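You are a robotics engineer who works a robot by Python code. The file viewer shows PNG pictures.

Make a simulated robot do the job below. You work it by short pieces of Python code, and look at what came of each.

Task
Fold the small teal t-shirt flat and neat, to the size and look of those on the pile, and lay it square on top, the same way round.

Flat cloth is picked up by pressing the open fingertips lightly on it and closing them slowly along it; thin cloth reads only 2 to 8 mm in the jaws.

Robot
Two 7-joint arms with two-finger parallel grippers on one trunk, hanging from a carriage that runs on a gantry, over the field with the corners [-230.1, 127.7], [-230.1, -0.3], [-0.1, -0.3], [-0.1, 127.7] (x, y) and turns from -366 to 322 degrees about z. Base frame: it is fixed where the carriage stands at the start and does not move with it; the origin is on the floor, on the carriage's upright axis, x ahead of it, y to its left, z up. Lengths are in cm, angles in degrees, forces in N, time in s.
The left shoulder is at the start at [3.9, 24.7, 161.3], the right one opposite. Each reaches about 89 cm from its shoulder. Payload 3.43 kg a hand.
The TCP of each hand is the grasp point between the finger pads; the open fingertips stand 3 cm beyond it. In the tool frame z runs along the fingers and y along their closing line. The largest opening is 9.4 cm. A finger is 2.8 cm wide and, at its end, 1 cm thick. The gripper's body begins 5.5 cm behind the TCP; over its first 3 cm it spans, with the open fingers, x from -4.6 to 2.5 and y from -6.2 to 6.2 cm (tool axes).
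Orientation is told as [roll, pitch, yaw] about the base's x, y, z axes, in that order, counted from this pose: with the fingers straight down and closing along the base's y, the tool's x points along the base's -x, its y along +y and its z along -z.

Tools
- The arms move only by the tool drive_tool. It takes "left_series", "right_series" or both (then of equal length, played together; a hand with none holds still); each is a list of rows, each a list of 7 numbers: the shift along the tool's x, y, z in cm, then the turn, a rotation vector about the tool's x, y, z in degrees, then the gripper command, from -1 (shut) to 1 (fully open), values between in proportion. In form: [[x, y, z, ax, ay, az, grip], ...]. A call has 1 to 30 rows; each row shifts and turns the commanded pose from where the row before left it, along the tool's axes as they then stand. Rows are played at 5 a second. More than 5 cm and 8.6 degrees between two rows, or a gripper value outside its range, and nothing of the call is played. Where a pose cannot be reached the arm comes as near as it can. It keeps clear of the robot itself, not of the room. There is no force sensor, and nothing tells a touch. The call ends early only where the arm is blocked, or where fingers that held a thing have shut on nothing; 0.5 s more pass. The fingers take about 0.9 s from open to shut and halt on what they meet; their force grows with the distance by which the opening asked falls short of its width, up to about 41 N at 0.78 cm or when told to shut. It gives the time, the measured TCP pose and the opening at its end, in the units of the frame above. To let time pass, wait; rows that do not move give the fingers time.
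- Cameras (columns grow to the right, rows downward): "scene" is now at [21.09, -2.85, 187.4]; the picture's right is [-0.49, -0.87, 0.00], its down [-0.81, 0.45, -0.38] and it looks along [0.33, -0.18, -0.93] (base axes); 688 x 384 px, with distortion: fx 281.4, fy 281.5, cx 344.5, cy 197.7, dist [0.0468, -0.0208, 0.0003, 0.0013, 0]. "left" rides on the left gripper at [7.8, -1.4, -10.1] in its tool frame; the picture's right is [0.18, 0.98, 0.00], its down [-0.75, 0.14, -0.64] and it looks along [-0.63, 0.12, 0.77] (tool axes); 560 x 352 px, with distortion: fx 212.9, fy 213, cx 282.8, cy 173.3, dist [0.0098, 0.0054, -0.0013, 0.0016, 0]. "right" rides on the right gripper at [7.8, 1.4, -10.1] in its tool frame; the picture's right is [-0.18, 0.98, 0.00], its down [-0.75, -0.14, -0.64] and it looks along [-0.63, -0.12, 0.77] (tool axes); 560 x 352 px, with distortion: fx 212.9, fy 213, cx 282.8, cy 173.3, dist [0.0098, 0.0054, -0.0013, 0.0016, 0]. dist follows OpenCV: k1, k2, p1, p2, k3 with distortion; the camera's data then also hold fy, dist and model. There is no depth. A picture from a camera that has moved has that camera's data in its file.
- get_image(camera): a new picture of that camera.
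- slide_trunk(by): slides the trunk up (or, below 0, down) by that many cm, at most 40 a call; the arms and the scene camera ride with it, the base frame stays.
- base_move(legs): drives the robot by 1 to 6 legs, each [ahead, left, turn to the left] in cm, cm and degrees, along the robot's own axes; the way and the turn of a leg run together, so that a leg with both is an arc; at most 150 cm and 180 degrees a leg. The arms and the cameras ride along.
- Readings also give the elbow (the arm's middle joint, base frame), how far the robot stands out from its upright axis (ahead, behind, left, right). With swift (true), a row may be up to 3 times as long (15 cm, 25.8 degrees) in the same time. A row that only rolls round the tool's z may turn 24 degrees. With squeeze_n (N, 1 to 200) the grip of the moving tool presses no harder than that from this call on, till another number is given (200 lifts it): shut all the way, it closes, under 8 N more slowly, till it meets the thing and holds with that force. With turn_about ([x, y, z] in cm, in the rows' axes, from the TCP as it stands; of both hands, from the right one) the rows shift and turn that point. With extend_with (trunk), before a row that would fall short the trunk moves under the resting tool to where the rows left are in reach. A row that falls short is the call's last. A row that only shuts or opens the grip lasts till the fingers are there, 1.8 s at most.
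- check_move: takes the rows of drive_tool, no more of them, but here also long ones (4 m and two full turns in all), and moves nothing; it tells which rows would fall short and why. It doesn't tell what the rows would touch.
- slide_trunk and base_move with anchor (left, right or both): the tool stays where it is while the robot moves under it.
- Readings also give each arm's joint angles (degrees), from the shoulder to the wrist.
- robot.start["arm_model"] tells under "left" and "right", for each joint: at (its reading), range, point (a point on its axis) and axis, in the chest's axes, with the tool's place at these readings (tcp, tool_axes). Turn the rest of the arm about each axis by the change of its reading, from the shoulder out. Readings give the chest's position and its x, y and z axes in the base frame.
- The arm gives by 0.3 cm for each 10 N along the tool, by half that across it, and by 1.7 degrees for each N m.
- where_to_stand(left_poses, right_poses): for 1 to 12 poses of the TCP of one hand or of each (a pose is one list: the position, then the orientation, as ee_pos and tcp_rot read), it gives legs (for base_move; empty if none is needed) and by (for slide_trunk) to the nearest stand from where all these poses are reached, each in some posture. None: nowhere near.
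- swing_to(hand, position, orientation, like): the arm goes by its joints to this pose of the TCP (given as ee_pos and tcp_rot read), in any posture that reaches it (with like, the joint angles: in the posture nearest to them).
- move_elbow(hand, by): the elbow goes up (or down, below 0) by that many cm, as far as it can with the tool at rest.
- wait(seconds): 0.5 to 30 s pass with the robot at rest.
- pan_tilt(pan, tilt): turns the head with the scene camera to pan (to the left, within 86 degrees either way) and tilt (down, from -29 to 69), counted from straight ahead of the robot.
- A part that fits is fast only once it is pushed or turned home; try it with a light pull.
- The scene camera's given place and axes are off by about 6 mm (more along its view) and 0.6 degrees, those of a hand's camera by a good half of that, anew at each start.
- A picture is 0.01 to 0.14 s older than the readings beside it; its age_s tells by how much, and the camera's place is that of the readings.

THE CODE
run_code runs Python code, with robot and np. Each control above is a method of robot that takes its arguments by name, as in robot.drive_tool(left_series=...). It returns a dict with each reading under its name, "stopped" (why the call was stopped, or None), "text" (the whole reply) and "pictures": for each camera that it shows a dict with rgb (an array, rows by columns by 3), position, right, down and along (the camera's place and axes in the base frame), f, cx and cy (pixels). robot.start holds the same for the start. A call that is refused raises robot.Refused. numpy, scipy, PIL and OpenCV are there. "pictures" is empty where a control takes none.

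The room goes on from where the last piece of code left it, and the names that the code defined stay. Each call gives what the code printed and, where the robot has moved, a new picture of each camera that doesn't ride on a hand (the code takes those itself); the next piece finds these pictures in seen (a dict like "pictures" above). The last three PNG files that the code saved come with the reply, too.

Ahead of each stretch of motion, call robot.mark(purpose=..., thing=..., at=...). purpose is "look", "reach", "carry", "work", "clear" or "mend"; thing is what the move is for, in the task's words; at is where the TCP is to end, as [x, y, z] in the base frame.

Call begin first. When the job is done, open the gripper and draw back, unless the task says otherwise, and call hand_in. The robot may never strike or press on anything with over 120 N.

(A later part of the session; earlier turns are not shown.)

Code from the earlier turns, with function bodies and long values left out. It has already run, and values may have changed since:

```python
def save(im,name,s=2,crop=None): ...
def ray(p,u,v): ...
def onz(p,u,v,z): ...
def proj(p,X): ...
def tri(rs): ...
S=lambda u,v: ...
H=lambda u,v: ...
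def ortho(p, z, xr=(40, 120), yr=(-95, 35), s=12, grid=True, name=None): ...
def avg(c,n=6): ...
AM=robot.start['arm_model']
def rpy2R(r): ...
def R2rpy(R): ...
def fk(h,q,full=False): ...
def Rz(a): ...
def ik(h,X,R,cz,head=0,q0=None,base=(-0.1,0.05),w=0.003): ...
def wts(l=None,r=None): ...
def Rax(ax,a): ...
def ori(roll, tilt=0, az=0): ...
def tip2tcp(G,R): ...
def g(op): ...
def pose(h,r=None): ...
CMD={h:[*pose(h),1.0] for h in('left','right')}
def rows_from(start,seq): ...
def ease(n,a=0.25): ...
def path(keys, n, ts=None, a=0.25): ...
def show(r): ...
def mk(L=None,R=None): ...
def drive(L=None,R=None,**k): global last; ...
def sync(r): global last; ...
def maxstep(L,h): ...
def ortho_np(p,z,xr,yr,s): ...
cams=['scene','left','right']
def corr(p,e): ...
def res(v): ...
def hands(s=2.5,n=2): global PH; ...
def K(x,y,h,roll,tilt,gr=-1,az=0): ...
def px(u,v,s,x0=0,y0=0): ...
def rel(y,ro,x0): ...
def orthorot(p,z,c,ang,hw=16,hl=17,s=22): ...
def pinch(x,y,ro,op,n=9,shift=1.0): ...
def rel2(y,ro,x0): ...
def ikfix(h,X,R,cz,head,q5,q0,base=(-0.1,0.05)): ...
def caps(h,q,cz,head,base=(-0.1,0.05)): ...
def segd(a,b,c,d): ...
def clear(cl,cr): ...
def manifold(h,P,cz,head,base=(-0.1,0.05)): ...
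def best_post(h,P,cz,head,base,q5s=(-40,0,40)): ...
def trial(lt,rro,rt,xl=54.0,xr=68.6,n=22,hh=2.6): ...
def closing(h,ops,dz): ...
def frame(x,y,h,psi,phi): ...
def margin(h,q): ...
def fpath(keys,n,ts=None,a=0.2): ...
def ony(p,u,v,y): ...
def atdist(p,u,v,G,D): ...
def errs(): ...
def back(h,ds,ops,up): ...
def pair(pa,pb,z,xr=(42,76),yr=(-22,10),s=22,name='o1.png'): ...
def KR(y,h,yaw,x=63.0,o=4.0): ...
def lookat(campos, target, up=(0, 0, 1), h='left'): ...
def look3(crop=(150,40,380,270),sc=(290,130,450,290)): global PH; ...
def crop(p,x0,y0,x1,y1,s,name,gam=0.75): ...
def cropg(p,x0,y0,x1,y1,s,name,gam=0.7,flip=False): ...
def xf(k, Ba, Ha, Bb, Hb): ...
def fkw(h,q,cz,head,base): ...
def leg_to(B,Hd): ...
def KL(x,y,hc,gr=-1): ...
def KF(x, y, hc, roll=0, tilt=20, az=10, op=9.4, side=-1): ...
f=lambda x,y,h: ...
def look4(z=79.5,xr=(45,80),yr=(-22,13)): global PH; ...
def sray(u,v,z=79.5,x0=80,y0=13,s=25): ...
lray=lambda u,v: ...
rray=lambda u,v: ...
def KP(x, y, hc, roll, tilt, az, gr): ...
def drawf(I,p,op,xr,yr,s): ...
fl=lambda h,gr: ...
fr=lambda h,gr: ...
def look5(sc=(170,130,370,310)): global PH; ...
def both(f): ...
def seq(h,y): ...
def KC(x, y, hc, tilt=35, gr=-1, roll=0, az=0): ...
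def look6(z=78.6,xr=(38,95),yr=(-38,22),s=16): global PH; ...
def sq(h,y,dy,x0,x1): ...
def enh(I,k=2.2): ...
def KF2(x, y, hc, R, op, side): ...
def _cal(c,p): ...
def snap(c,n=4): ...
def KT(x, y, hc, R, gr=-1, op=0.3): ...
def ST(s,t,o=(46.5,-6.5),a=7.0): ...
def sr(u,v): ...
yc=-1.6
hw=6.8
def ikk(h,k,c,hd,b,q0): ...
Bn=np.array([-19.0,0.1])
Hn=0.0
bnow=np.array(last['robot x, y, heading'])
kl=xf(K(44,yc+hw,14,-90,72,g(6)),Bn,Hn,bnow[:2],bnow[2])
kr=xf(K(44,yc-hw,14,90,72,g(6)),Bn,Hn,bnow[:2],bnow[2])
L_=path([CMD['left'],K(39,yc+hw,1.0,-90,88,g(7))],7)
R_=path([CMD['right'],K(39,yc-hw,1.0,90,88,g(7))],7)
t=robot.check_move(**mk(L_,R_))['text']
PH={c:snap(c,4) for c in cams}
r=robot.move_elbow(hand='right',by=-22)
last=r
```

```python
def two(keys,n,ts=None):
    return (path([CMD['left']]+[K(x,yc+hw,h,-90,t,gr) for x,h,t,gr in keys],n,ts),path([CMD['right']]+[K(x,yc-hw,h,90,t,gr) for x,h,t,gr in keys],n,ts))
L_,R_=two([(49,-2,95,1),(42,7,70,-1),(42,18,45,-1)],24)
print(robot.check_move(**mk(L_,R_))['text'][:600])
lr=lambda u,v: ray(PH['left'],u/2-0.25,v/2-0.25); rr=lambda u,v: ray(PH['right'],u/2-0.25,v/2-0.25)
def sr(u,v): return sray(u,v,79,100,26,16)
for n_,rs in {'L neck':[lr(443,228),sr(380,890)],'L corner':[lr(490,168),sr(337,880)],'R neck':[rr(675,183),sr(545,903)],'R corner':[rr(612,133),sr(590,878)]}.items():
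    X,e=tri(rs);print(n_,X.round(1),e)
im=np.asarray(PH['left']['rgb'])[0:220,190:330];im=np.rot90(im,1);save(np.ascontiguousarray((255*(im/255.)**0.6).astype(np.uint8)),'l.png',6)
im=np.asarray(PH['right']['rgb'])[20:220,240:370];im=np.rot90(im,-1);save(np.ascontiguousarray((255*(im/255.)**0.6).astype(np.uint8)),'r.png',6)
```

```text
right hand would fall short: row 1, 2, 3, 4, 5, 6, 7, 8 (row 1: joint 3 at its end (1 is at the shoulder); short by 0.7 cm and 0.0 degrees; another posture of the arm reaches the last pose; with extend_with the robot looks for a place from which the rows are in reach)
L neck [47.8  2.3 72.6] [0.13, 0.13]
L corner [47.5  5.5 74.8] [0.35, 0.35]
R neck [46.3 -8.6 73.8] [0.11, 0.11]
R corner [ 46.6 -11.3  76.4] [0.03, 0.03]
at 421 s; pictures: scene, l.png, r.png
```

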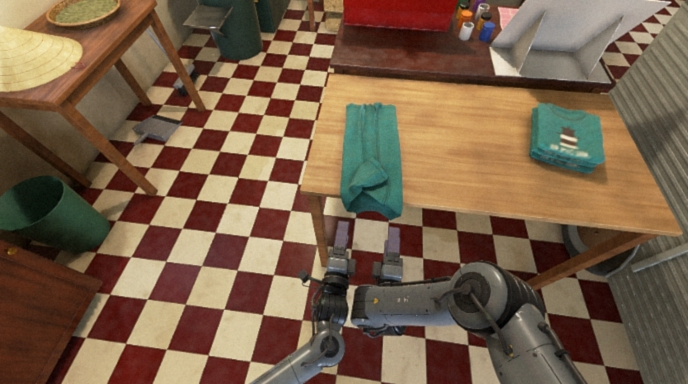

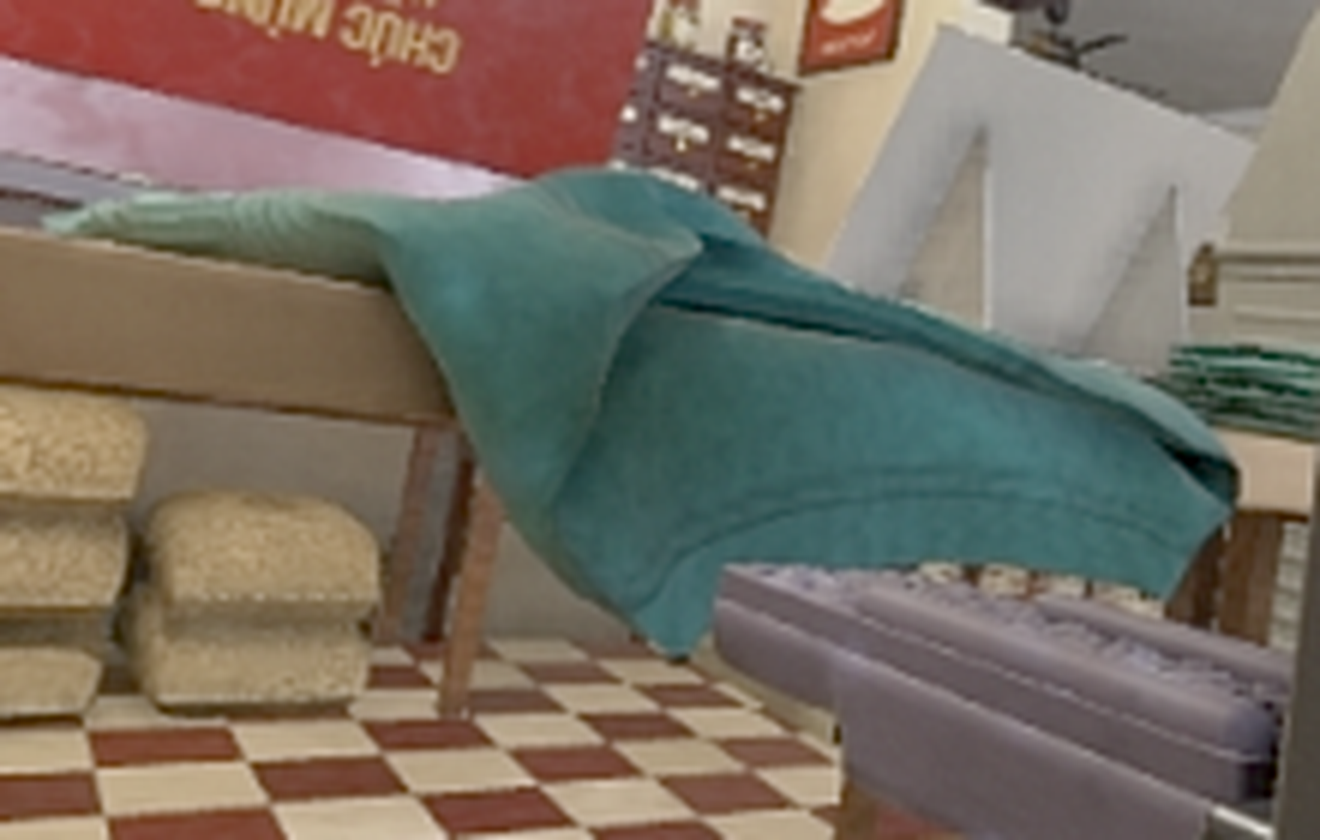

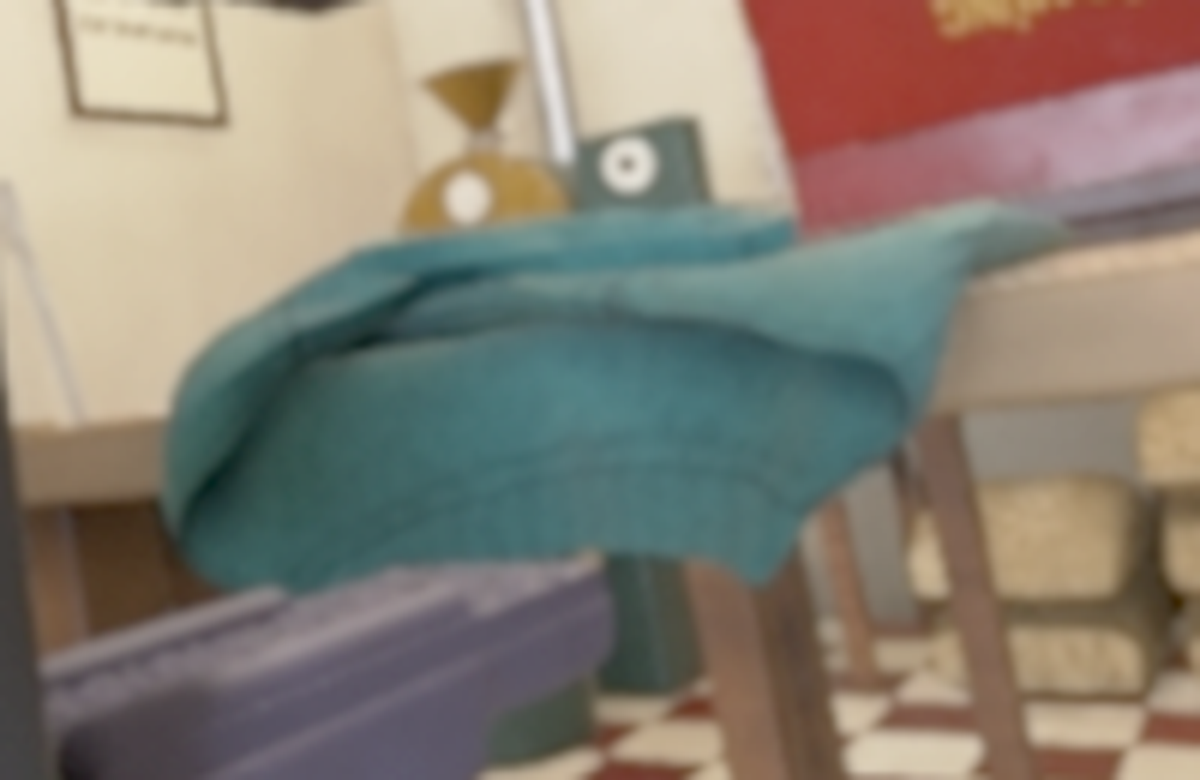

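```python
qa=np.array(last['right_joint angles']);bs=(-18.66,0.13);hd=-0.6;cz=122.89
cl=caps('left',np.array(last['left_joint angles']),cz,hd,bs)
for tgt in (K(40,-9,-3,90,100),K(38,-20,0,90,95),K(36,-28,2,90,90)):
    qb,e,_=ik('right',tgt[0],tgt[1],cz,hd,[10,-5,-15,65,18,20,-90],base=bs);print(qb.round(0),round(e,2))
    for t_ in np.linspace(0,1,9):
        q=qa+(qb-qa)*t_;X,R=fkw('right',q,cz,hd,bs);print('  ',X.round(0),R[:,2].round(1),round(clear(cl,caps('right',q,cz,hd,bs)),1))
```

```text
[  1.  -9. -18.  61.  20.  36. -89.] 0.0
   [36. -8. 79.] [ 1. -0. -0.] -0.4
   [29. -2. 71.] [ 0.9 -0.2 -0.5] -6.7
   [20.  8. 66.] [ 0.6 -0.  -0.8] -8.5
   [15. 20. 67.] [ 0.2  0.3 -0.9] -4.6
   [16. 29. 73.] [ 0.1  0.7 -0.7] -0.3
   [23. 31. 80.] [ 0.3  0.9 -0.4] -1.3
   [33. 24. 83.] [ 0.6  0.8 -0.1] -4.5
   [39.  9. 80.] [0.9 0.4 0.1] -7.3
   [37. -9. 75.] [1.  0.  0.2] 3.6
[ -9.   4. -14.  84.  15.  20. -85.] 0.0
   [36. -8. 79.] [ 1. -0. -0.] -0.4
   [27. -2. 70.] [ 0.9 -0.2 -0.5] -6.0
   [17.  7. 65.] [ 0.5 -0.  -0.8] -9.2
   [11. 18. 67.] [ 0.2  0.3 -0.9] -7.8
   [12. 26. 73.] [ 0.1  0.6 -0.8] -3.9
   [20. 26. 79.] [ 0.3  0.8 -0.5] -1.4
   [30. 18. 82.] [ 0.6  0.8 -0.2] -6.0
   [36.  1. 80.] [ 0.9  0.4 -0. ] -3.0
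   [ 35. -20.  78.] [ 1.  -0.   0.1] 12.0
[-15.  11.  -7.  95.   9.  10. -80.] 0.0
   [36. -8. 79.] [ 1. -0. -0.] -0.4
   [26. -3. 70.] [ 0.9 -0.1 -0.5] -6.0
   [15.  7. 66.] [ 0.5 -0.  -0.8] -8.6
   [10. 16. 68.] [ 0.2  0.3 -0.9] -7.2
   [11. 23. 73.] [ 0.1  0.6 -0.8] -4.0
   [20. 22. 79.] [ 0.3  0.8 -0.5] -5.5
   [29. 12. 81.] [ 0.6  0.7 -0.3] -4.4
   [35. -6. 80.] [ 0.9  0.4 -0.1] 4.3
   [ 33. -28.  80.] [ 1. -0.  0.] 19.9
at 421 s; pictures: none, as the robot has not moved
```

```python
R_=path([CMD['right'],K(43,-13,10,90,76,g(7))],7)
t=robot.check_move(**mk(None,R_))['text'];print(t[:600])
if 'every row' in t:
    robot.mark(purpose='mend',thing='right arm posture for the shoulders of the small teal t-shirt',at=[float(v) for v in R_[-1][0]])
    drive(None,R_)
    r=robot.move_elbow(hand='right',by=-26);last=r;show(r)
```

```text
right hand would fall short: row 3, 5, 7 (row 3: joint 3 at its end (1 is at the shoulder); short by 1.9 cm and 2.0 degrees; another posture of the arm reaches the last pose; with extend_with the robot looks for a place from which the rows are in reach)
at 421 s; pictures: scene
```

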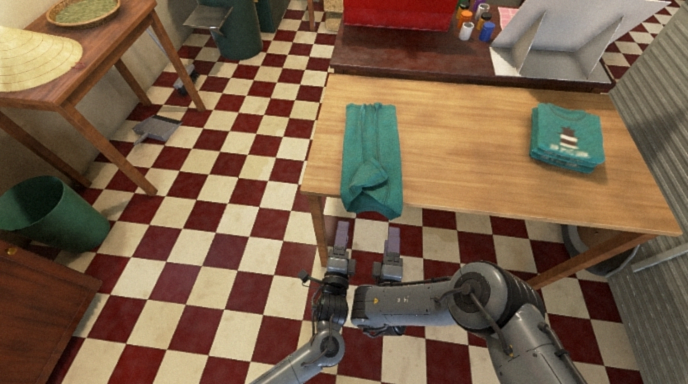

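```python
cands={'back':[K(44.1,-8.8,14,90,72,g(7))],'back2':[K(41,-8.6,8,90,72,g(7))],'pitch':[K(39,-8.4,3,90,70,g(7)),K(41,-9,10,90,65,g(7))],'yawL':[K(40,-8,3,105,80,g(7),15),K(42,-8.5,9,110,72,g(7),20)],'right':[K(41,-14,7,95,72,g(7),8)]}
for n_,ks in cands.items():
    R_=path([CMD['right']]+ks,8);print(n_,maxstep(R_,'right'),robot.check_move(**mk(None,R_))['text'][:160],ik('right',ks[-1][0],ks[-1][1],cz,hd,[89.8,25,-127.8,104.9,1.2,-74.2,32.4],base=bs)[0].round(0))
```

```text
back (np.float64(2.28), np.float64(2.47)) every row is in reach [  90.   25. -129.  105.    2.  -74.   33.]
back2 (np.float64(1.25), np.float64(2.47)) every row is in reach [  89.   17. -141.  102.    9.  -78.   39.]
pitch (np.float64(2.44), np.float64(5.56)) right hand would fall short: row 2 (row 2: joint 3 at its end (1 is at the shoulder); short by 0.4 cm and 5.0 degrees; another posture of the arm reaches the la [  83.   28. -122.  107.   -4.  -73.   32.]
yawL (np.float64(2.18), np.float64(5.24)) right hand would fall short: row 2, 3, 4, 5, 6, 7 (row 2: joint 3 at its end (1 is at the shoulder); short by 0.5 cm and 4.0 degrees; another posture of the arm [  89.   26. -146.  102.   41.  -51.    4.]
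right (np.float64(1.44), np.float64(2.76)) right hand would fall short: row 1, 2, 3, 4, 5, 6, 7 (row 1: joint 3 at its end (1 is at the shoulder); short by 0.4 cm and 1.0 degrees; another posture of the  [  84.   29. -146.  102.   49.  -61.    2.]
at 421 s; pictures: scene
```

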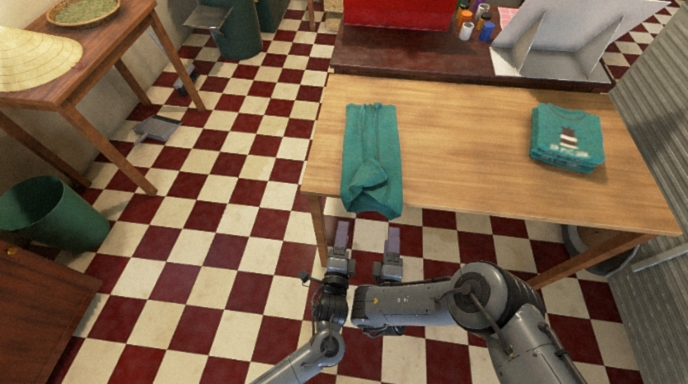

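```python
R_=path([CMD['right']]+cands['back'],7)
t=robot.check_move(**mk(None,R_))['text'];print(t[:200])
if 'every row' in t:
    robot.mark(purpose='mend',thing='right arm posture for the shoulders of the small teal t-shirt',at=[float(v) for v in R_[-1][0]])
    drive(None,R_)
    r=robot.move_elbow(hand='right',by=-28);last=r;show(r)
```

```text
every row is in reach
left [35.96, 5.17, 79.32] [87.9, 0.2, -90.3] gap 7.03 q [6.4, 5.6, -51.2, 77.8, 49.9, -0.6, -75.1] elb [-8.7, 25.6, 89.3] err [-0.04 -0.03  0.02]
right [41.23, -8.79, 93.12] [-72.3, 0.0, 90.0] gap 6.92 q [106.1, -0.9, -145.8, 101.9, -48.8, -65.2, 106.9] elb [18.3, -22.5, 129.7] err [-0.02  0.01 -0.01]
chest [-18.66, 0.12, 122.86] [-18.63, 0.14, -0.6] t 423.2 stopped None
left [35.91, 5.23, 79.3] [87.9, 0.2, -90.3] gap 7.03 q [6.4, 5.7, -51.2, 77.8, 49.9, -0.7, -75.1] elb [-8.7, 25.6, 89.3] err [-0.09  0.03 -0.  ]
right [41.16, -8.8, 93.07] [-71.9, 0.0, 89.8] gap 6.92 q [67.6, 31.1, -109.9, 102.7, 43.0, -68.7, -23.7] elb [12.8, -39.8, 110.2] err [-0.09  0.   -0.06]
chest [-18.7, 0.16, 122.85] [-18.63, 0.15, -0.6] t 425.6 stopped None
at 426 s; pictures: scene
```

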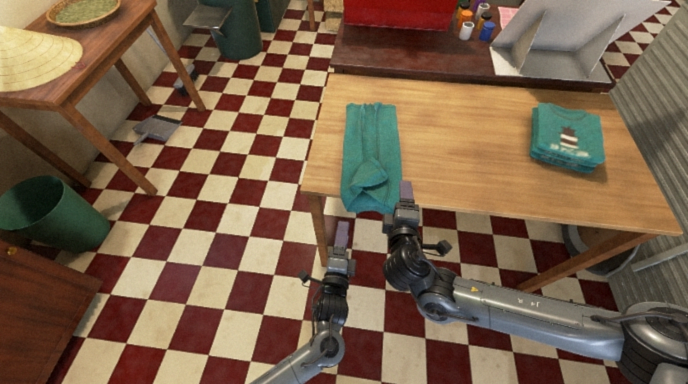

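```python
r=robot.move_elbow(hand='right',by=-18);last=r;show(r)
```

```text
left [36.02, 5.12, 79.34] [87.9, 0.2, -90.3] gap 7.03 q [6.4, 5.7, -51.2, 77.8, 49.9, -0.7, -75.1] elb [-8.7, 25.6, 89.3] err [ 0.02 -0.08  0.04]
right [41.33, -8.88, 93.2] [-72.1, 0.2, 90.0] gap 6.92 q [22.2, 17.6, -54.1, 102.2, 46.7, -46.6, -78.6] elb [-0.8, -32.5, 92.9] err [ 0.08 -0.08  0.07]
chest [-18.63, 0.08, 122.86] [-18.63, 0.14, -0.6] t 427.6 stopped None
at 428 s; pictures: scene
```

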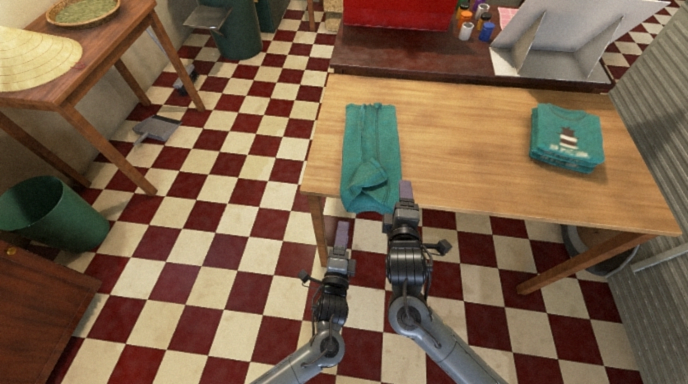

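```python
import inspect
look6()
```

```text
at 428 s; pictures: l.png, r.png, s.png
```

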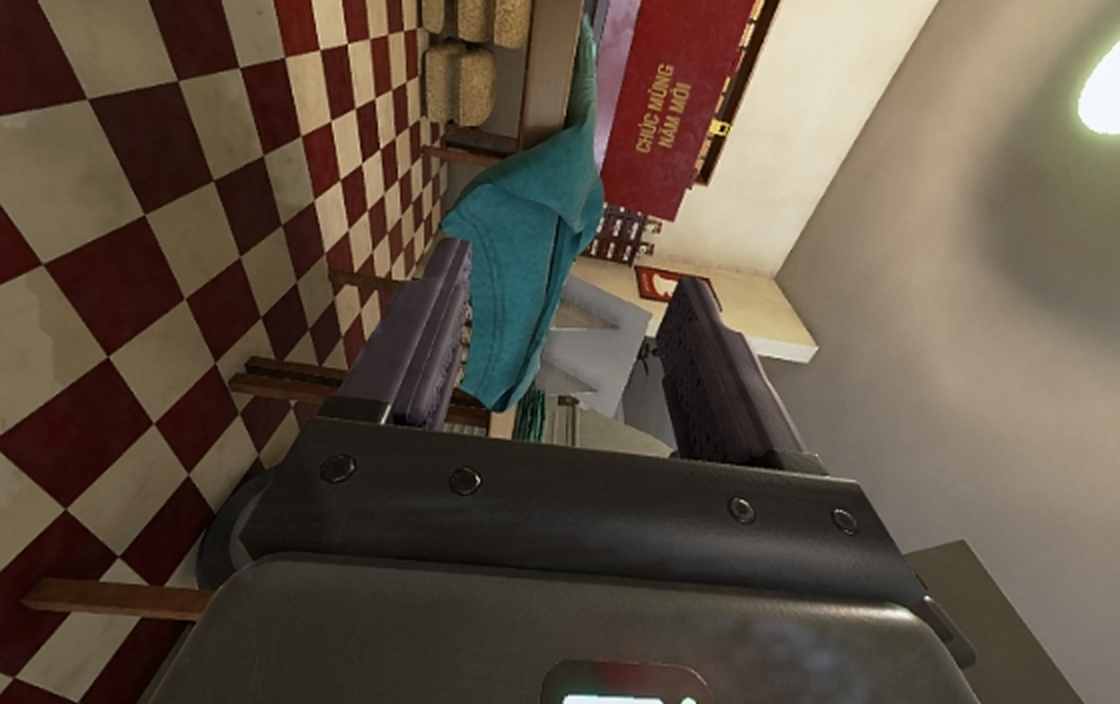

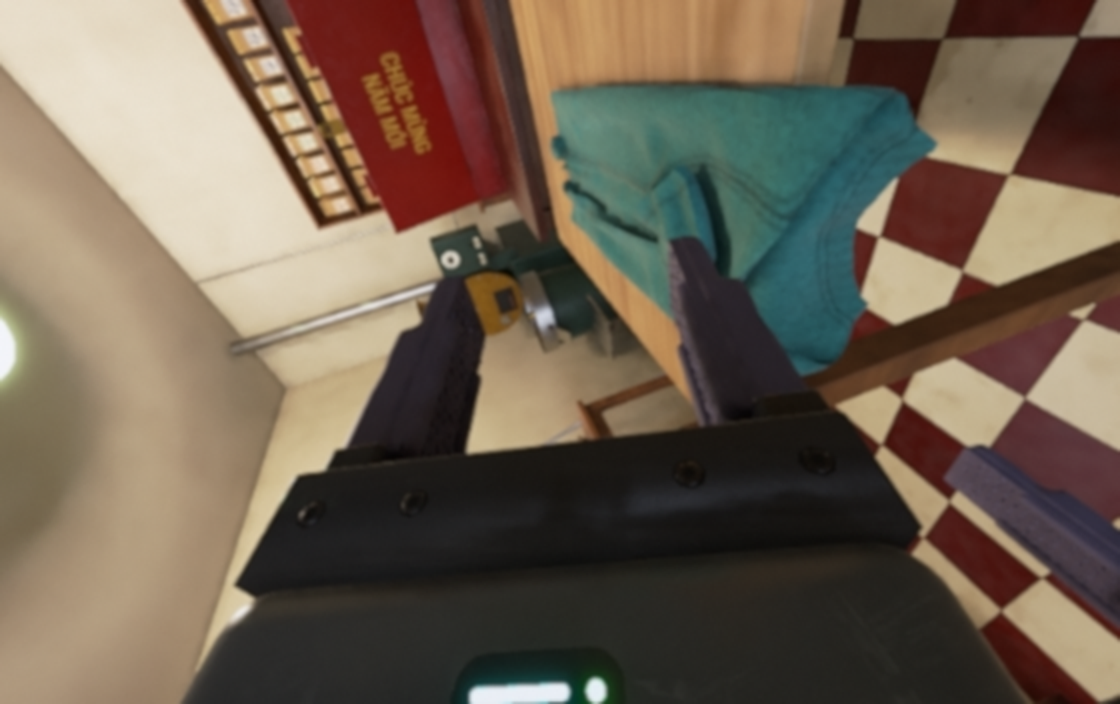

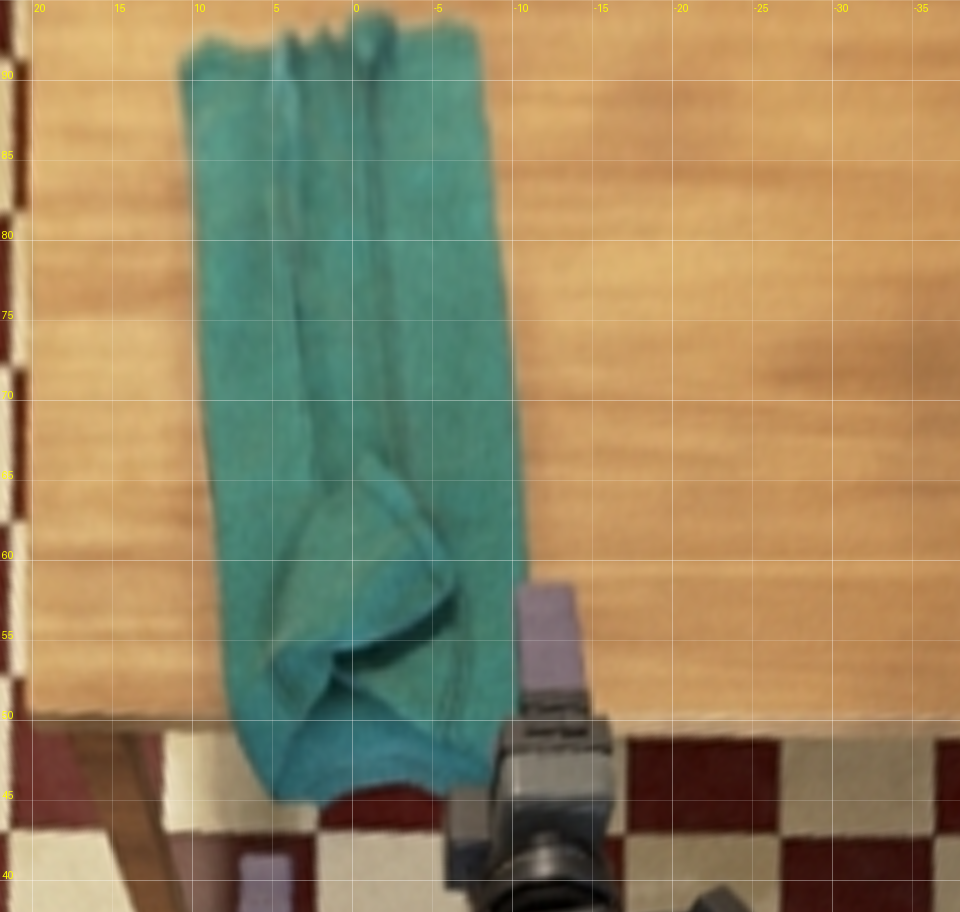

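```python
show(last)
B=tuple(last['robot x, y, heading'][:2]);Hd=last['robot x, y, heading'][2];cz=last['chest position'][2]
print(AM['right']['range'],AM['left']['range'])
print([np.round(p,1) for p in AM['right']['point']])
def KL(x,y,z,roll,tilt,op,az=0):
    # inner face of the LOWER finger's tip at (x,y,z)
    R=ori(roll,tilt,az);yv=R[:,1]*np.sign(R[2,1]) if abs(R[2,1])>0.05 else R[:,1]*np.sign(R[0,1])
    return (np.array([x,y,z])+yv*op/2-3*R[:,2],R,g(op))
for czz in (cz,cz-8,cz-16):
  for t in (95,105,115,125):
    out=[]
    for h,y,ro in(('left',5,-90),('right',-9.3,90)):
        for z,x in((71,47.5),(77.6,49.2)):
            k=KL(x,y,z,ro,t,5)
            q,e,a=ik(h,k[0],k[1],czz,Hd,last[h+'_joint angles'],B)
            out.append(f"{q.round(0).astype(int).tolist()} {e:.1f} {a:.1f}")
    print(round(czz),t,' | '.join(out))
```

```text
left [36.02, 5.12, 79.34] [87.9, 0.2, -90.3] gap 7.03 q [6.4, 5.7, -51.2, 77.8, 49.9, -0.7, -75.1] elb [-8.7, 25.6, 89.3] err [ 0.02 -0.08  0.04]
right [41.33, -8.88, 93.2] [-72.1, 0.2, 90.0] gap 6.92 q [22.2, 17.6, -54.1, 102.2, 46.7, -46.6, -78.6] elb [-0.8, -32.5, 92.9] err [ 0.08 -0.08  0.07]
chest [-18.63, 0.08, 122.86] [-18.63, 0.14, -0.6] t 427.6 stopped None
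[[-66.0, 170.0], [-23.0, 147.0], [-147.0, 147.0], [2.0, 144.0], [-84.0, 84.0], [-115.0, 115.0], [-172.0, 172.0]] [[-66.0, 170.0], [-23.0, 147.0], [-147.0, 147.0], [2.0, 144.0], [-84.0, 84.0], [-115.0, 115.0], [-172.0, 172.0]]
[array([  4. , -17.3,   0. ]), array([  4. , -24.6,   0. ]), array([  3.8, -24.6, -10.2]), array([  6.4, -25. , -33.9]), array([ 34.6, -28.1, -32.4]), array([ 42.3, -29.1, -31.1]), array([ 42.3, -29.1, -36.6])]
123 95 [22, -14, -27, 30, 37, 35, -72] 0.0 0.0 | [20, -4, -44, 51, 46, 13, -67] 0.0 0.0 | [21, -7, -36, 35, 42, 28, -63] 0.0 0.0 | [24, 4, -56, 53, 51, 5, -56] 0.0 0.0
123 105 [30, -16, 5, 11, 1, 64, -106] 0.5 0.5 | [22, -13, -29, 35, 41, 38, -70] 0.0 0.0 | [27, -14, -3, 17, 10, 60, -94] 0.0 0.0 | [22, -6, -37, 39, 46, 32, -62] 0.0 0.0
123 115 [30, -15, 2, 10, 0, 72, -105] 2.9 3.5 | [32, -17, 0, 14, 7, 69, -101] 0.1 0.1 | [30, -12, 0, 10, 0, 72, -102] 2.4 2.8 | [26, -14, -8, 24, 18, 63, -87] 0.0 0.0
123 125 [29, -14, -1, 10, 0, 79, -105] 5.5 6.7 | [33, -15, 0, 10, 0, 79, -105] 2.6 3.1 | [29, -12, -2, 10, 0, 79, -101] 5.0 6.0 | [33, -12, -1, 10, 0, 79, -102] 2.0 2.4
115 95 [18, -1, -47, 60, 47, 8, -69] 0.0 0.0 | [18, 2, -45, 72, 44, 0, -76] 0.0 0.0 | [22, 8, -59, 62, 52, 0, -58] 0.0 0.0 | [24, 12, -59, 74, 51, -9, -63] 0.0 0.0
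115 105 [19, -8, -40, 45, 49, 29, -66] 0.0 0.0 | [20, -1, -47, 61, 50, 14, -69] 0.0 0.0 | [21, 0, -51, 47, 55, 21, -56] 0.0 0.0 | [25, 8, -59, 62, 56, 6, -59] 0.0 0.0
115 115 [22, -16, -16, 31, 31, 58, -80] 0.0 0.0 | [22, -8, -39, 46, 50, 35, -66] 0.0 0.0 | [20, -11, -21, 36, 34, 54, -74] 0.0 0.0 | [23, -1, -48, 48, 57, 28, -57] 0.0 0.0
115 125 [32, -16, 0, 10, 0, 81, -106] 1.1 1.3 | [25, -16, -16, 33, 31, 64, -80] 0.0 0.0 | [32, -13, -1, 11, 1, 81, -102] 0.5 0.6 | [23, -11, -19, 38, 33, 60, -76] 0.0 0.0
107 95 [17, 4, -48, 78, 47, -4, -77] 0.0 0.0 | [20, 5, -47, 86, 45, -12, -82] 0.0 0.0 | [23, 15, -60, 80, 52, -11, -66] 0.0 0.0 | [26, 16, -57, 88, 50, -19, -71] 0.0 0.0
107 105 [18, 2, -49, 69, 51, 11, -72] 0.0 0.0 | [20, 4, -47, 79, 47, 3, -78] 0.0 0.0 | [23, 11, -61, 70, 58, 3, -62] 0.0 0.0 | [26, 14, -60, 80, 55, -5, -67] 0.0 0.0
107 115 [19, -4, -45, 55, 54, 29, -67] 0.0 0.0 | [22, 1, -49, 68, 52, 17, -72] 0.0 0.0 | [23, 4, -57, 56, 62, 20, -56] 0.0 0.0 | [27, 10, -60, 69, 61, 9, -62] 0.0 0.0
107 125 [21, -13, -26, 42, 43, 56, -72] 0.0 0.0 | [23, -5, -43, 54, 54, 36, -67] 0.0 0.0 | [20, -8, -30, 46, 45, 52, -67] 0.0 0.0 | [27, 2, -53, 54, 63, 28, -56] 0.0 0.0
at 428 s; pictures: none, as the robot has not moved
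```

```python
for czz in (113,117,123):
    print('cz',czz)
    for h,y,ro in(('left',5.6,-90),('right',-10,90)):
        q=np.array(last[h+'_joint angles'])
        seq=[(KL(45,y,71,ro,108,5.5),B),(KL(49.2,y,77.6,ro,108,3),B),(K(45,y,8,ro,80),B),(K(42,y,19,ro,55),B),(K(60,y+1,19,ro,55),(-0.5,0.1)),(K(66,y+1,11,ro,32),(-0.5,0.1)),(K(70.5,y+1.5,2,ro,12),(-0.5,0.1)),(K(78,y+1.5,2,ro,25),(-0.5,0.1))]
        out=[]
        for k,b in seq:
            q,e,a=ik(h,k[0],k[1],czz,Hd,q,b);out.append(f"{q.round(0).astype(int).tolist()}{'' if e<0.1 else ' E%.1f'%e}")
        print(h,' '.join(out))
```

```text
cz 113
left [15, -3, -46, 55, 53, 26, -66] [20, -1, -46, 60, 49, 18, -69] [15, 5, -44, 101, 47, -33, -94] [48, 19, -58, 113, 41, -96, -71] [47, 20, -57, 114, 42, -95, -73] [42, -1, -33, 88, 34, -99, -90] [53, -12, -15, 50, 23, -93, -93] [61, -14, -10, 34, 16, -71, -88]
right [19, 5, -58, 56, 61, 17, -55] [25, 7, -57, 61, 57, 10, -58] [22, 19, -53, 104, 48, -40, -79] [42, 19, -50, 116, 42, -93, -80] [43, 19, -52, 116, 42, -94, -77] [42, -1, -31, 89, 34, -98, -93] [54, -12, -15, 50, 23, -93, -94] [61, -14, -9, 33, 16, -71, -90]
cz 117
left [16, -10, -34, 42, 47, 40, -67] [20, -7, -37, 49, 44, 30, -70] [10, 1, -38, 97, 40, -25, -94] [45, 20, -60, 112, 43, -90, -70] [43, 21, -59, 113, 43, -90, -72] [38, -1, -32, 87, 32, -93, -89] [52, -13, -14, 47, 20, -88, -90] [61, -14, -10, 27, 12, -65, -85]
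right [17, -3, -42, 44, 52, 33, -59] [21, 0, -44, 52, 49, 24, -62] [13, 12, -43, 100, 40, -30, -84] [37, 20, -50, 115, 39, -88, -77] [38, 20, -52, 115, 40, -88, -75] [37, -1, -29, 88, 29, -93, -91] [52, -12, -13, 46, 18, -88, -91] [62, -13, -9, 26, 11, -64, -85]
cz 123
left [26, -16, 0, 14, 7, 68, -100] [22, -16, -3, 34, 8, 53, -100] [-1, -22, -11, 90, 15, -8, -112] [15, -22, -27, 106, 68, -54, -144] [15, -21, -26, 107, 68, -55, -144] [35, -20, -16, 74, 72, -70, -142] [57, -19, -1, 27, 39, -70, -112] [65, -13, -14, 10, 1, -52, -71] E0.6
right [21, -13, -9, 24, 18, 61, -86] [20, -11, -12, 38, 19, 48, -86] [0, -9, -18, 93, 19, -13, -100] [15, -18, -23, 110, 64, -59, -143] [15, -18, -25, 109, 66, -58, -143] [35, -17, -18, 76, 69, -74, -140] [57, -18, -2, 28, 37, -70, -111] [65, -12, -13, 10, 1, -51, -73] E0.7
at 428 s; pictures: none, as the robot has not moved
```

```python
robot.mark(purpose='reach',thing='shoulders of the teal t-shirt',at=[42,-2.2,73])
r=robot.slide_trunk(by=-7);sync(r);show(r)
L=path([CMD['left'],KL(44.6,5.6,70.6,-90,106,6.5)],9)
R=path([CMD['right'],KL(42.5,-9.5,75.5,90,90,6.8),KL(44.0,-10,71.0,90,106,6.5)],9,[0,1,1.8])
print(maxstep(L,'left'),maxstep(R,'right'))
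print(robot.check_move(**mk(L,R))['text'])
```

```text
left [36.05, 5.23, 72.38] [87.9, 0.2, -90.2] gap 7.03 q [6.3, 5.5, -50.9, 77.8, 49.7, -0.5, -75.3] elb [-8.7, 25.5, 82.4] err [0. 0. 0.]
right [41.32, -8.79, 86.24] [-72.1, 0.1, 90.0] gap 6.92 q [21.8, 17.2, -53.4, 102.2, 46.5, -46.3, -79.1] elb [-1.0, -32.3, 85.8] err [0. 0. 0.]
chest [-18.65, 0.13, 115.89] [-18.63, 0.14, -0.6] t 429.0 stopped None
(np.float64(0.66), np.float64(2.49)) (np.float64(1.92), np.float64(4.96))
every row is in reach
at 429 s; pictures: scene
```

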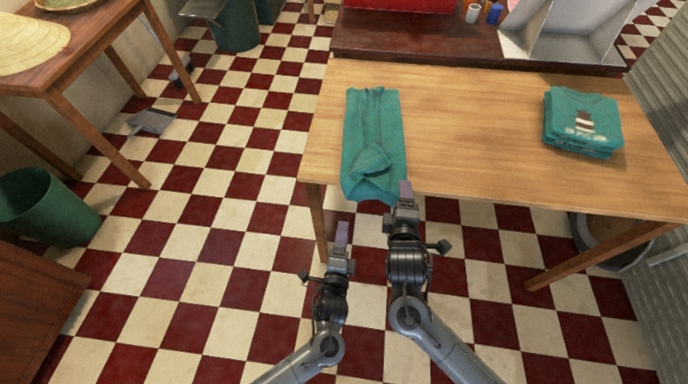

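```python
r=drive(L,R)
look6(z=77,xr=(36,70),yr=(-22,18),s=24)
for h in('left','right'): save(PH[h]['rgb'],h[0]+'.png',2)
```

```text
left [40.72, 5.56, 72.83] [105.7, 0.0, -90.0] gap 6.42 q [15.5, -4.7, -45.3, 49.4, 53.8, 27.2, -63.2] elb [-3.4, 19.6, 84.1] err [-0.1  -0.04 -0.07]
right [40.2, -9.99, 73.25] [-106.0, 0.0, 90.0] gap 6.61 q [18.0, 4.2, -57.7, 53.1, 61.5, 17.5, -53.8] elb [-2.9, -24.5, 84.1] err [-0.02  0.01 -0.05]
chest [-18.67, 0.12, 115.89] [-18.63, 0.14, -0.6] t 431.3 stopped None
at 431 s; pictures: scene, s.png, l.png, r.png
```

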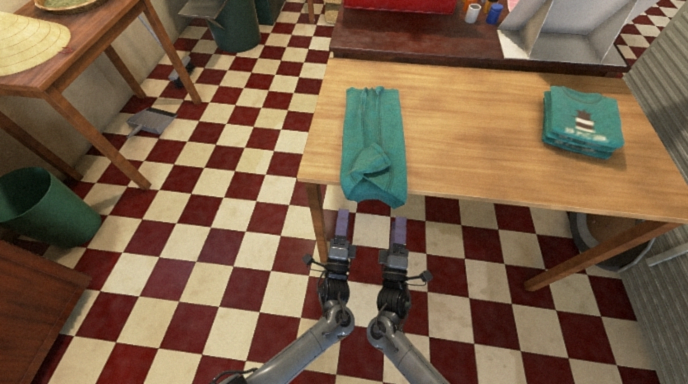

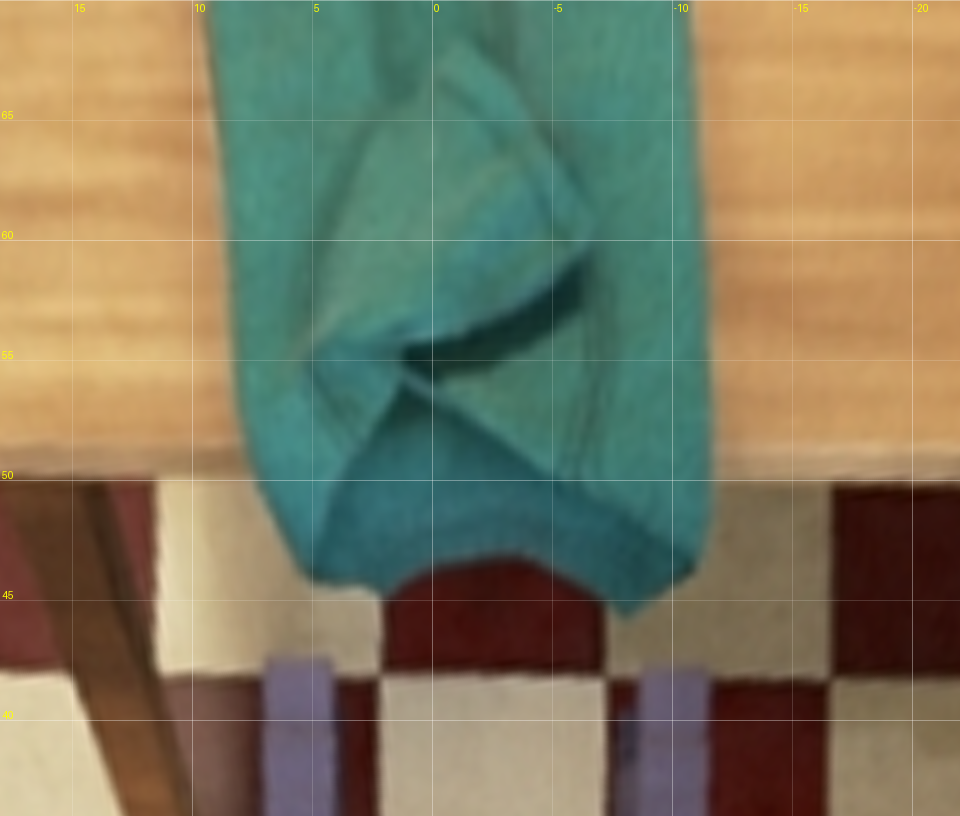

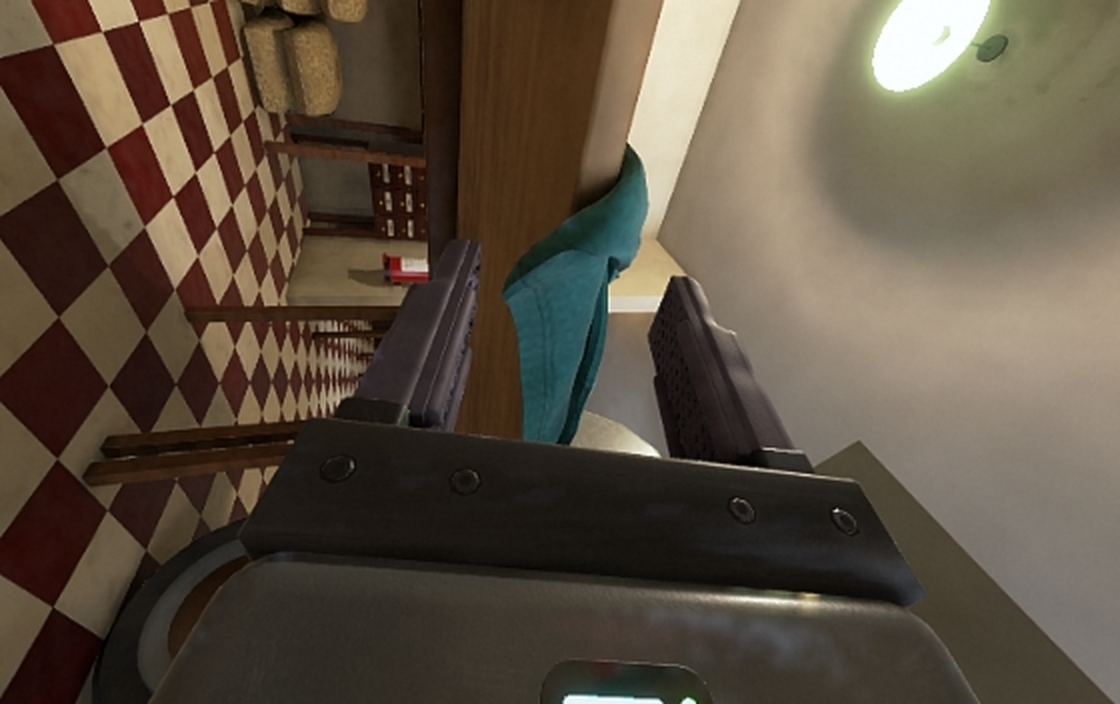

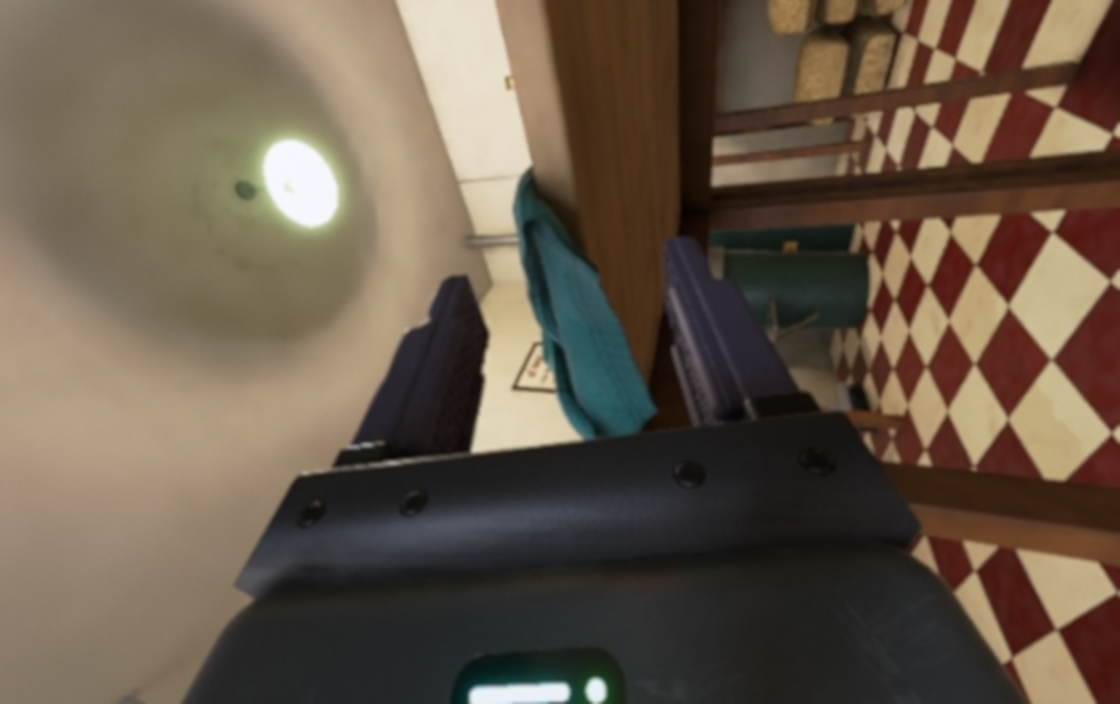

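```python
robot.mark(purpose='reach',thing='shoulders of the teal t-shirt',at=[46.3,-2.3,81])
yl,yr_=5.1,-9.7
def sc(h,y,ro): return path([CMD[h],KL(48.6,y,71.5,ro,108,6.5),KL(49.2,y,74.5,ro,106,6),KL(49.1,y,77.5,ro,100,5),KL(49.2,y,79.5,ro,91,4)],15,[0,1.2,2.1,3,3.8])
L=sc('left',yl,-90);R=sc('right',yr_,90)
def lowtip(k):
    X,Rr,gr=k;op=(gr+1)/2*9.4;yv=Rr[:,1]*np.sign(Rr[2,1])
    a=X+3*Rr[:,2]-yv*op/2;return a.round(2),(a-yv).round(2)
for k in L: print(*lowtip(k))
print(maxstep(L,'left'),maxstep(R,'right'))
t=robot.check_move(**mk(L,R))['text'];print(t)
if 'every row' in t:
    r=drive(L,R)
    look6(z=79,xr=(36,70),yr=(-22,18),s=24)
```

```text
[44.97  5.55 70.61] [45.25  5.55 69.65]
[45.7   5.45 70.66] [45.98  5.45 69.71]
[46.7   5.31 70.8 ] [46.99  5.31 69.85]
[47.75  5.17 71.06] [48.05  5.17 70.11]
[48.47  5.1  71.4 ] [48.78  5.1  70.45]
[48.83  5.1  72.  ] [49.13  5.1  71.04]
[49.06  5.1  73.13] [49.35  5.1  72.17]
[49.19  5.1  74.35] [49.47  5.1  73.39]
[49.18  5.1  75.42] [49.42  5.1  74.45]
[49.12  5.1  76.49] [49.33  5.1  75.52]
[49.1   5.1  77.49] [49.27  5.1  76.51]
[49.09  5.1  78.33] [49.21  5.1  77.34]
[49.13  5.1  78.94] [49.2   5.1  77.94]
[49.18  5.1  79.32] [49.21  5.1  78.32]
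[49.2  5.1 79.5] [49.22  5.1  78.5 ]
(np.float64(1.2), np.float64(3.52)) (np.float64(1.24), np.float64(3.52))
every row is in reach
left [46.1, 5.11, 81.41] [91.2, -0.1, -89.9] gap 4.03 q [59.2, 12.8, -118.8, 68.6, 69.4, -54.0, -30.1] elb [13.7, 29.2, 97.3] err [-0.07  0.01 -0.04]
right [46.17, -9.71, 81.34] [-91.1, -0.2, 90.0] gap 3.99 q [24.7, 14.2, -58.2, 77.9, 48.3, -14.9, -64.3] elb [0.5, -30.4, 86.1] err [ 0.   -0.01 -0.11]
chest [-18.68, 0.14, 115.83] [-18.63, 0.15, -0.6] t 436.9 stopped None
at 437 s; pictures: scene, l.png, r.png, s.png
```

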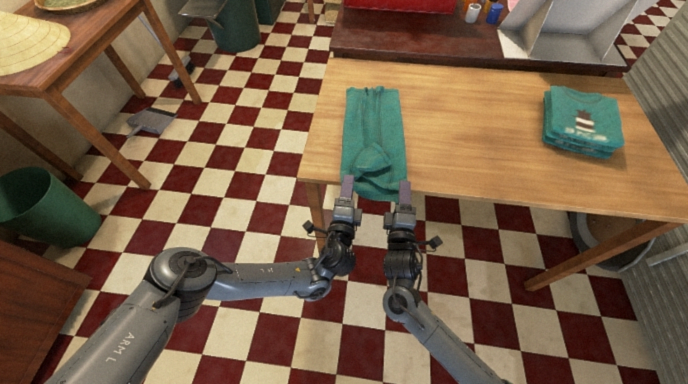

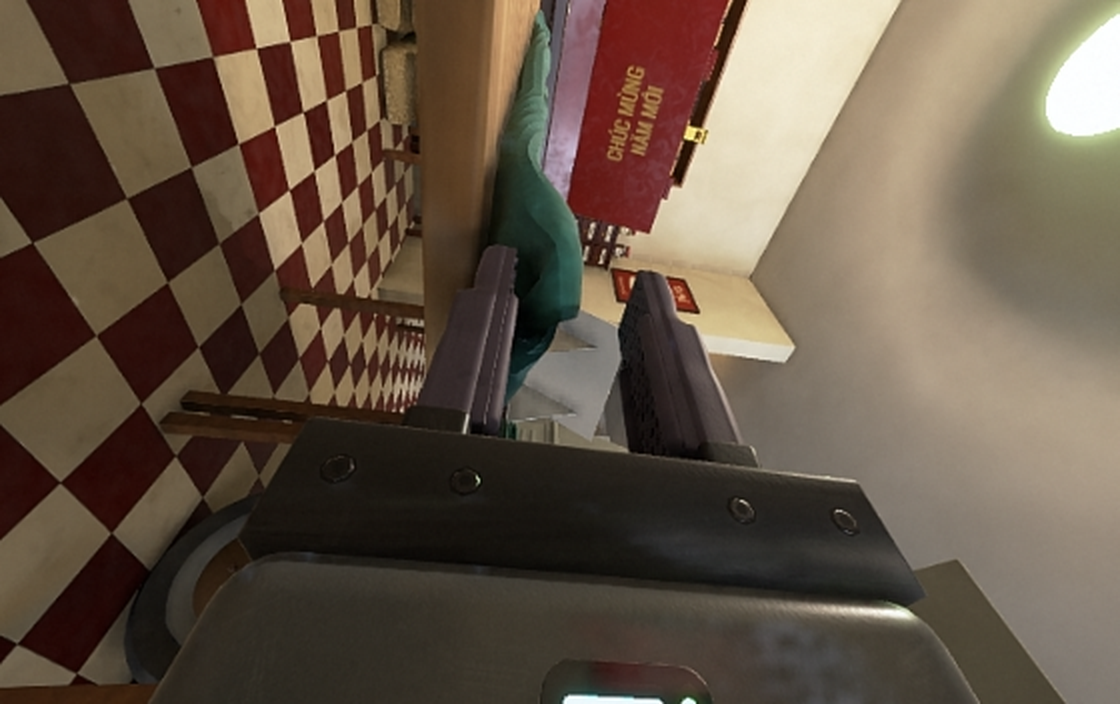

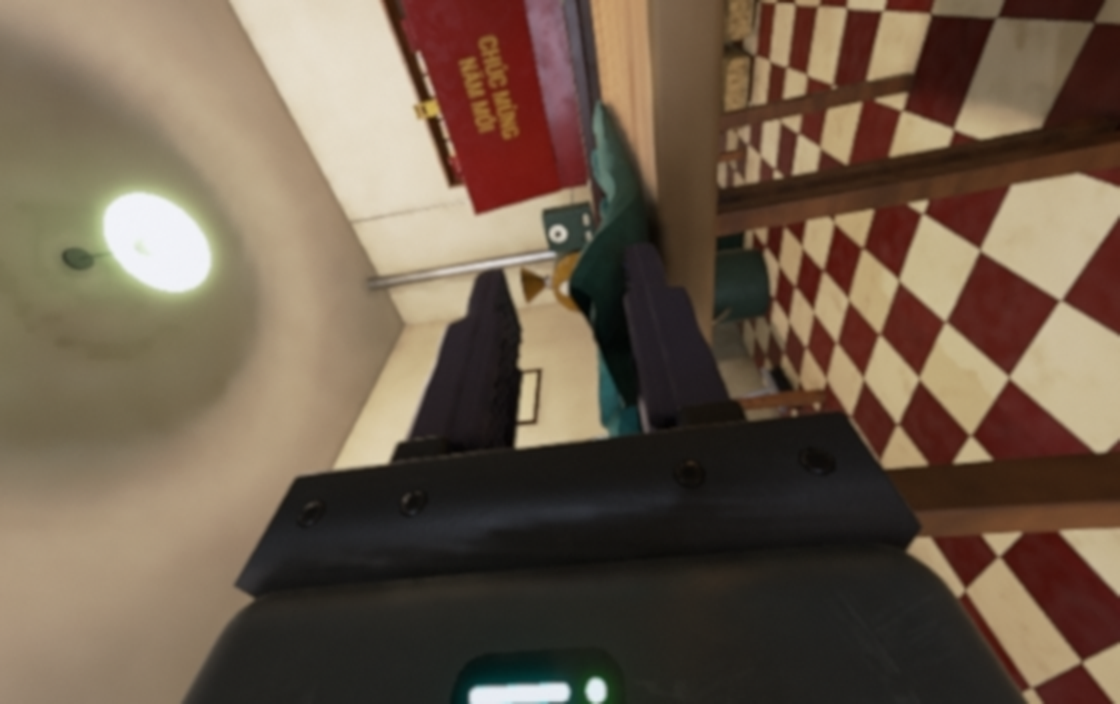

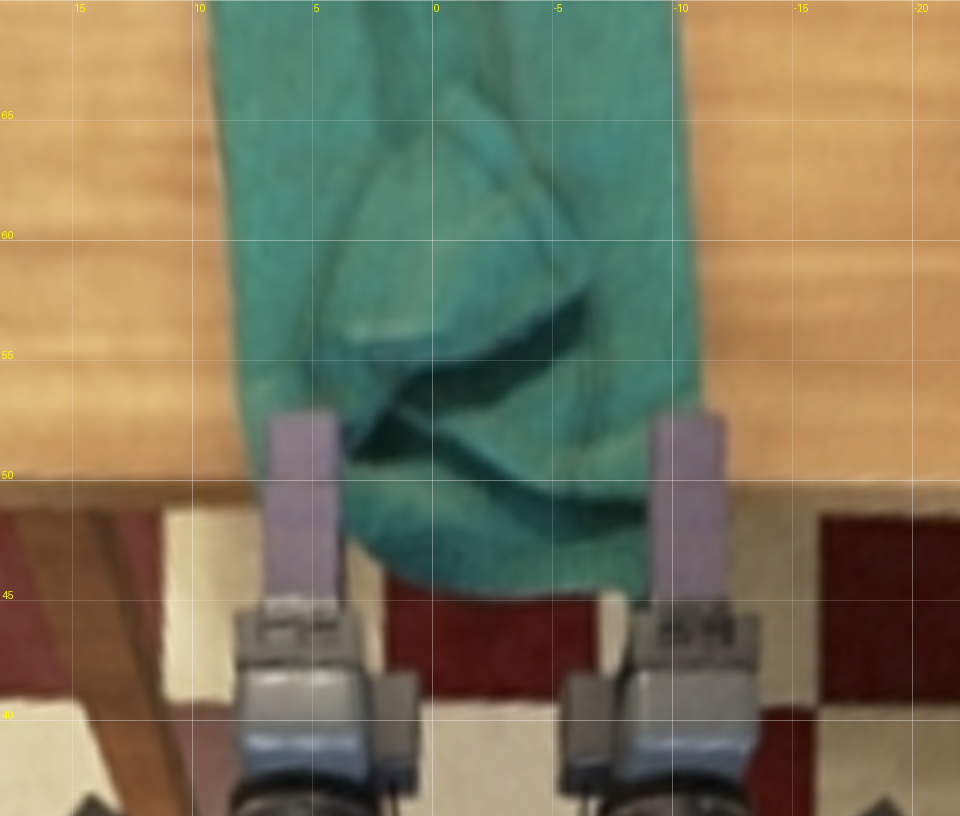

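```python
PL=snap('left',6);PR=snap('right',6)
cropg(PL,220,60,340,230,7,'l.png',0.55)
cropg(PR,250,40,360,230,6,'r.png',0.5)
PS=snap('scene',8)
cropg(PS,330,135,425,215,11,'s.png',0.7)
for n,P,pts in(('L',PL,[(289,158),(290,125),(258,192),(272,172)]),('R',PR,[(285,145),(314,200),(310,217)])):
    for u,v in pts:
        o,d=ray(P,u,v)
        print(n,u,v,[ (o+d*(y-o[1])/d[1]).round(1).tolist() for y in ((6,4,2,0) if n=='L' else (-11,-9,-7))])
```

```text
L 289 158 [[46.2, 6.0, 81.5], [49.0, 4.0, 82.0], [51.9, 2.0, 82.6], [54.7, 0.0, 83.1]]
L 290 125 [[50.3, 6.0, 81.7], [54.3, 4.0, 82.4], [58.4, 2.0, 83.0], [62.4, 0.0, 83.6]]
L 258 192 [[43.2, 6.0, 79.9], [45.1, 4.0, 80.0], [47.1, 2.0, 80.1], [49.1, -0.0, 80.1]]
L 272 172 [[44.7, 6.0, 80.5], [47.2, 4.0, 80.8], [49.6, 2.0, 81.0], [52.0, 0.0, 81.3]]
R 285 145 [[46.8, -11.0, 81.0], [50.0, -9.0, 81.4], [53.2, -7.0, 81.8]]
R 314 200 [[42.1, -11.0, 79.7], [43.9, -9.0, 79.7], [45.8, -7.0, 79.7]]
R 310 217 [[41.2, -11.0, 79.9], [42.8, -9.0, 80.0], [44.4, -7.0, 80.1]]
at 437 s; pictures: l.png, r.png, s.png
```

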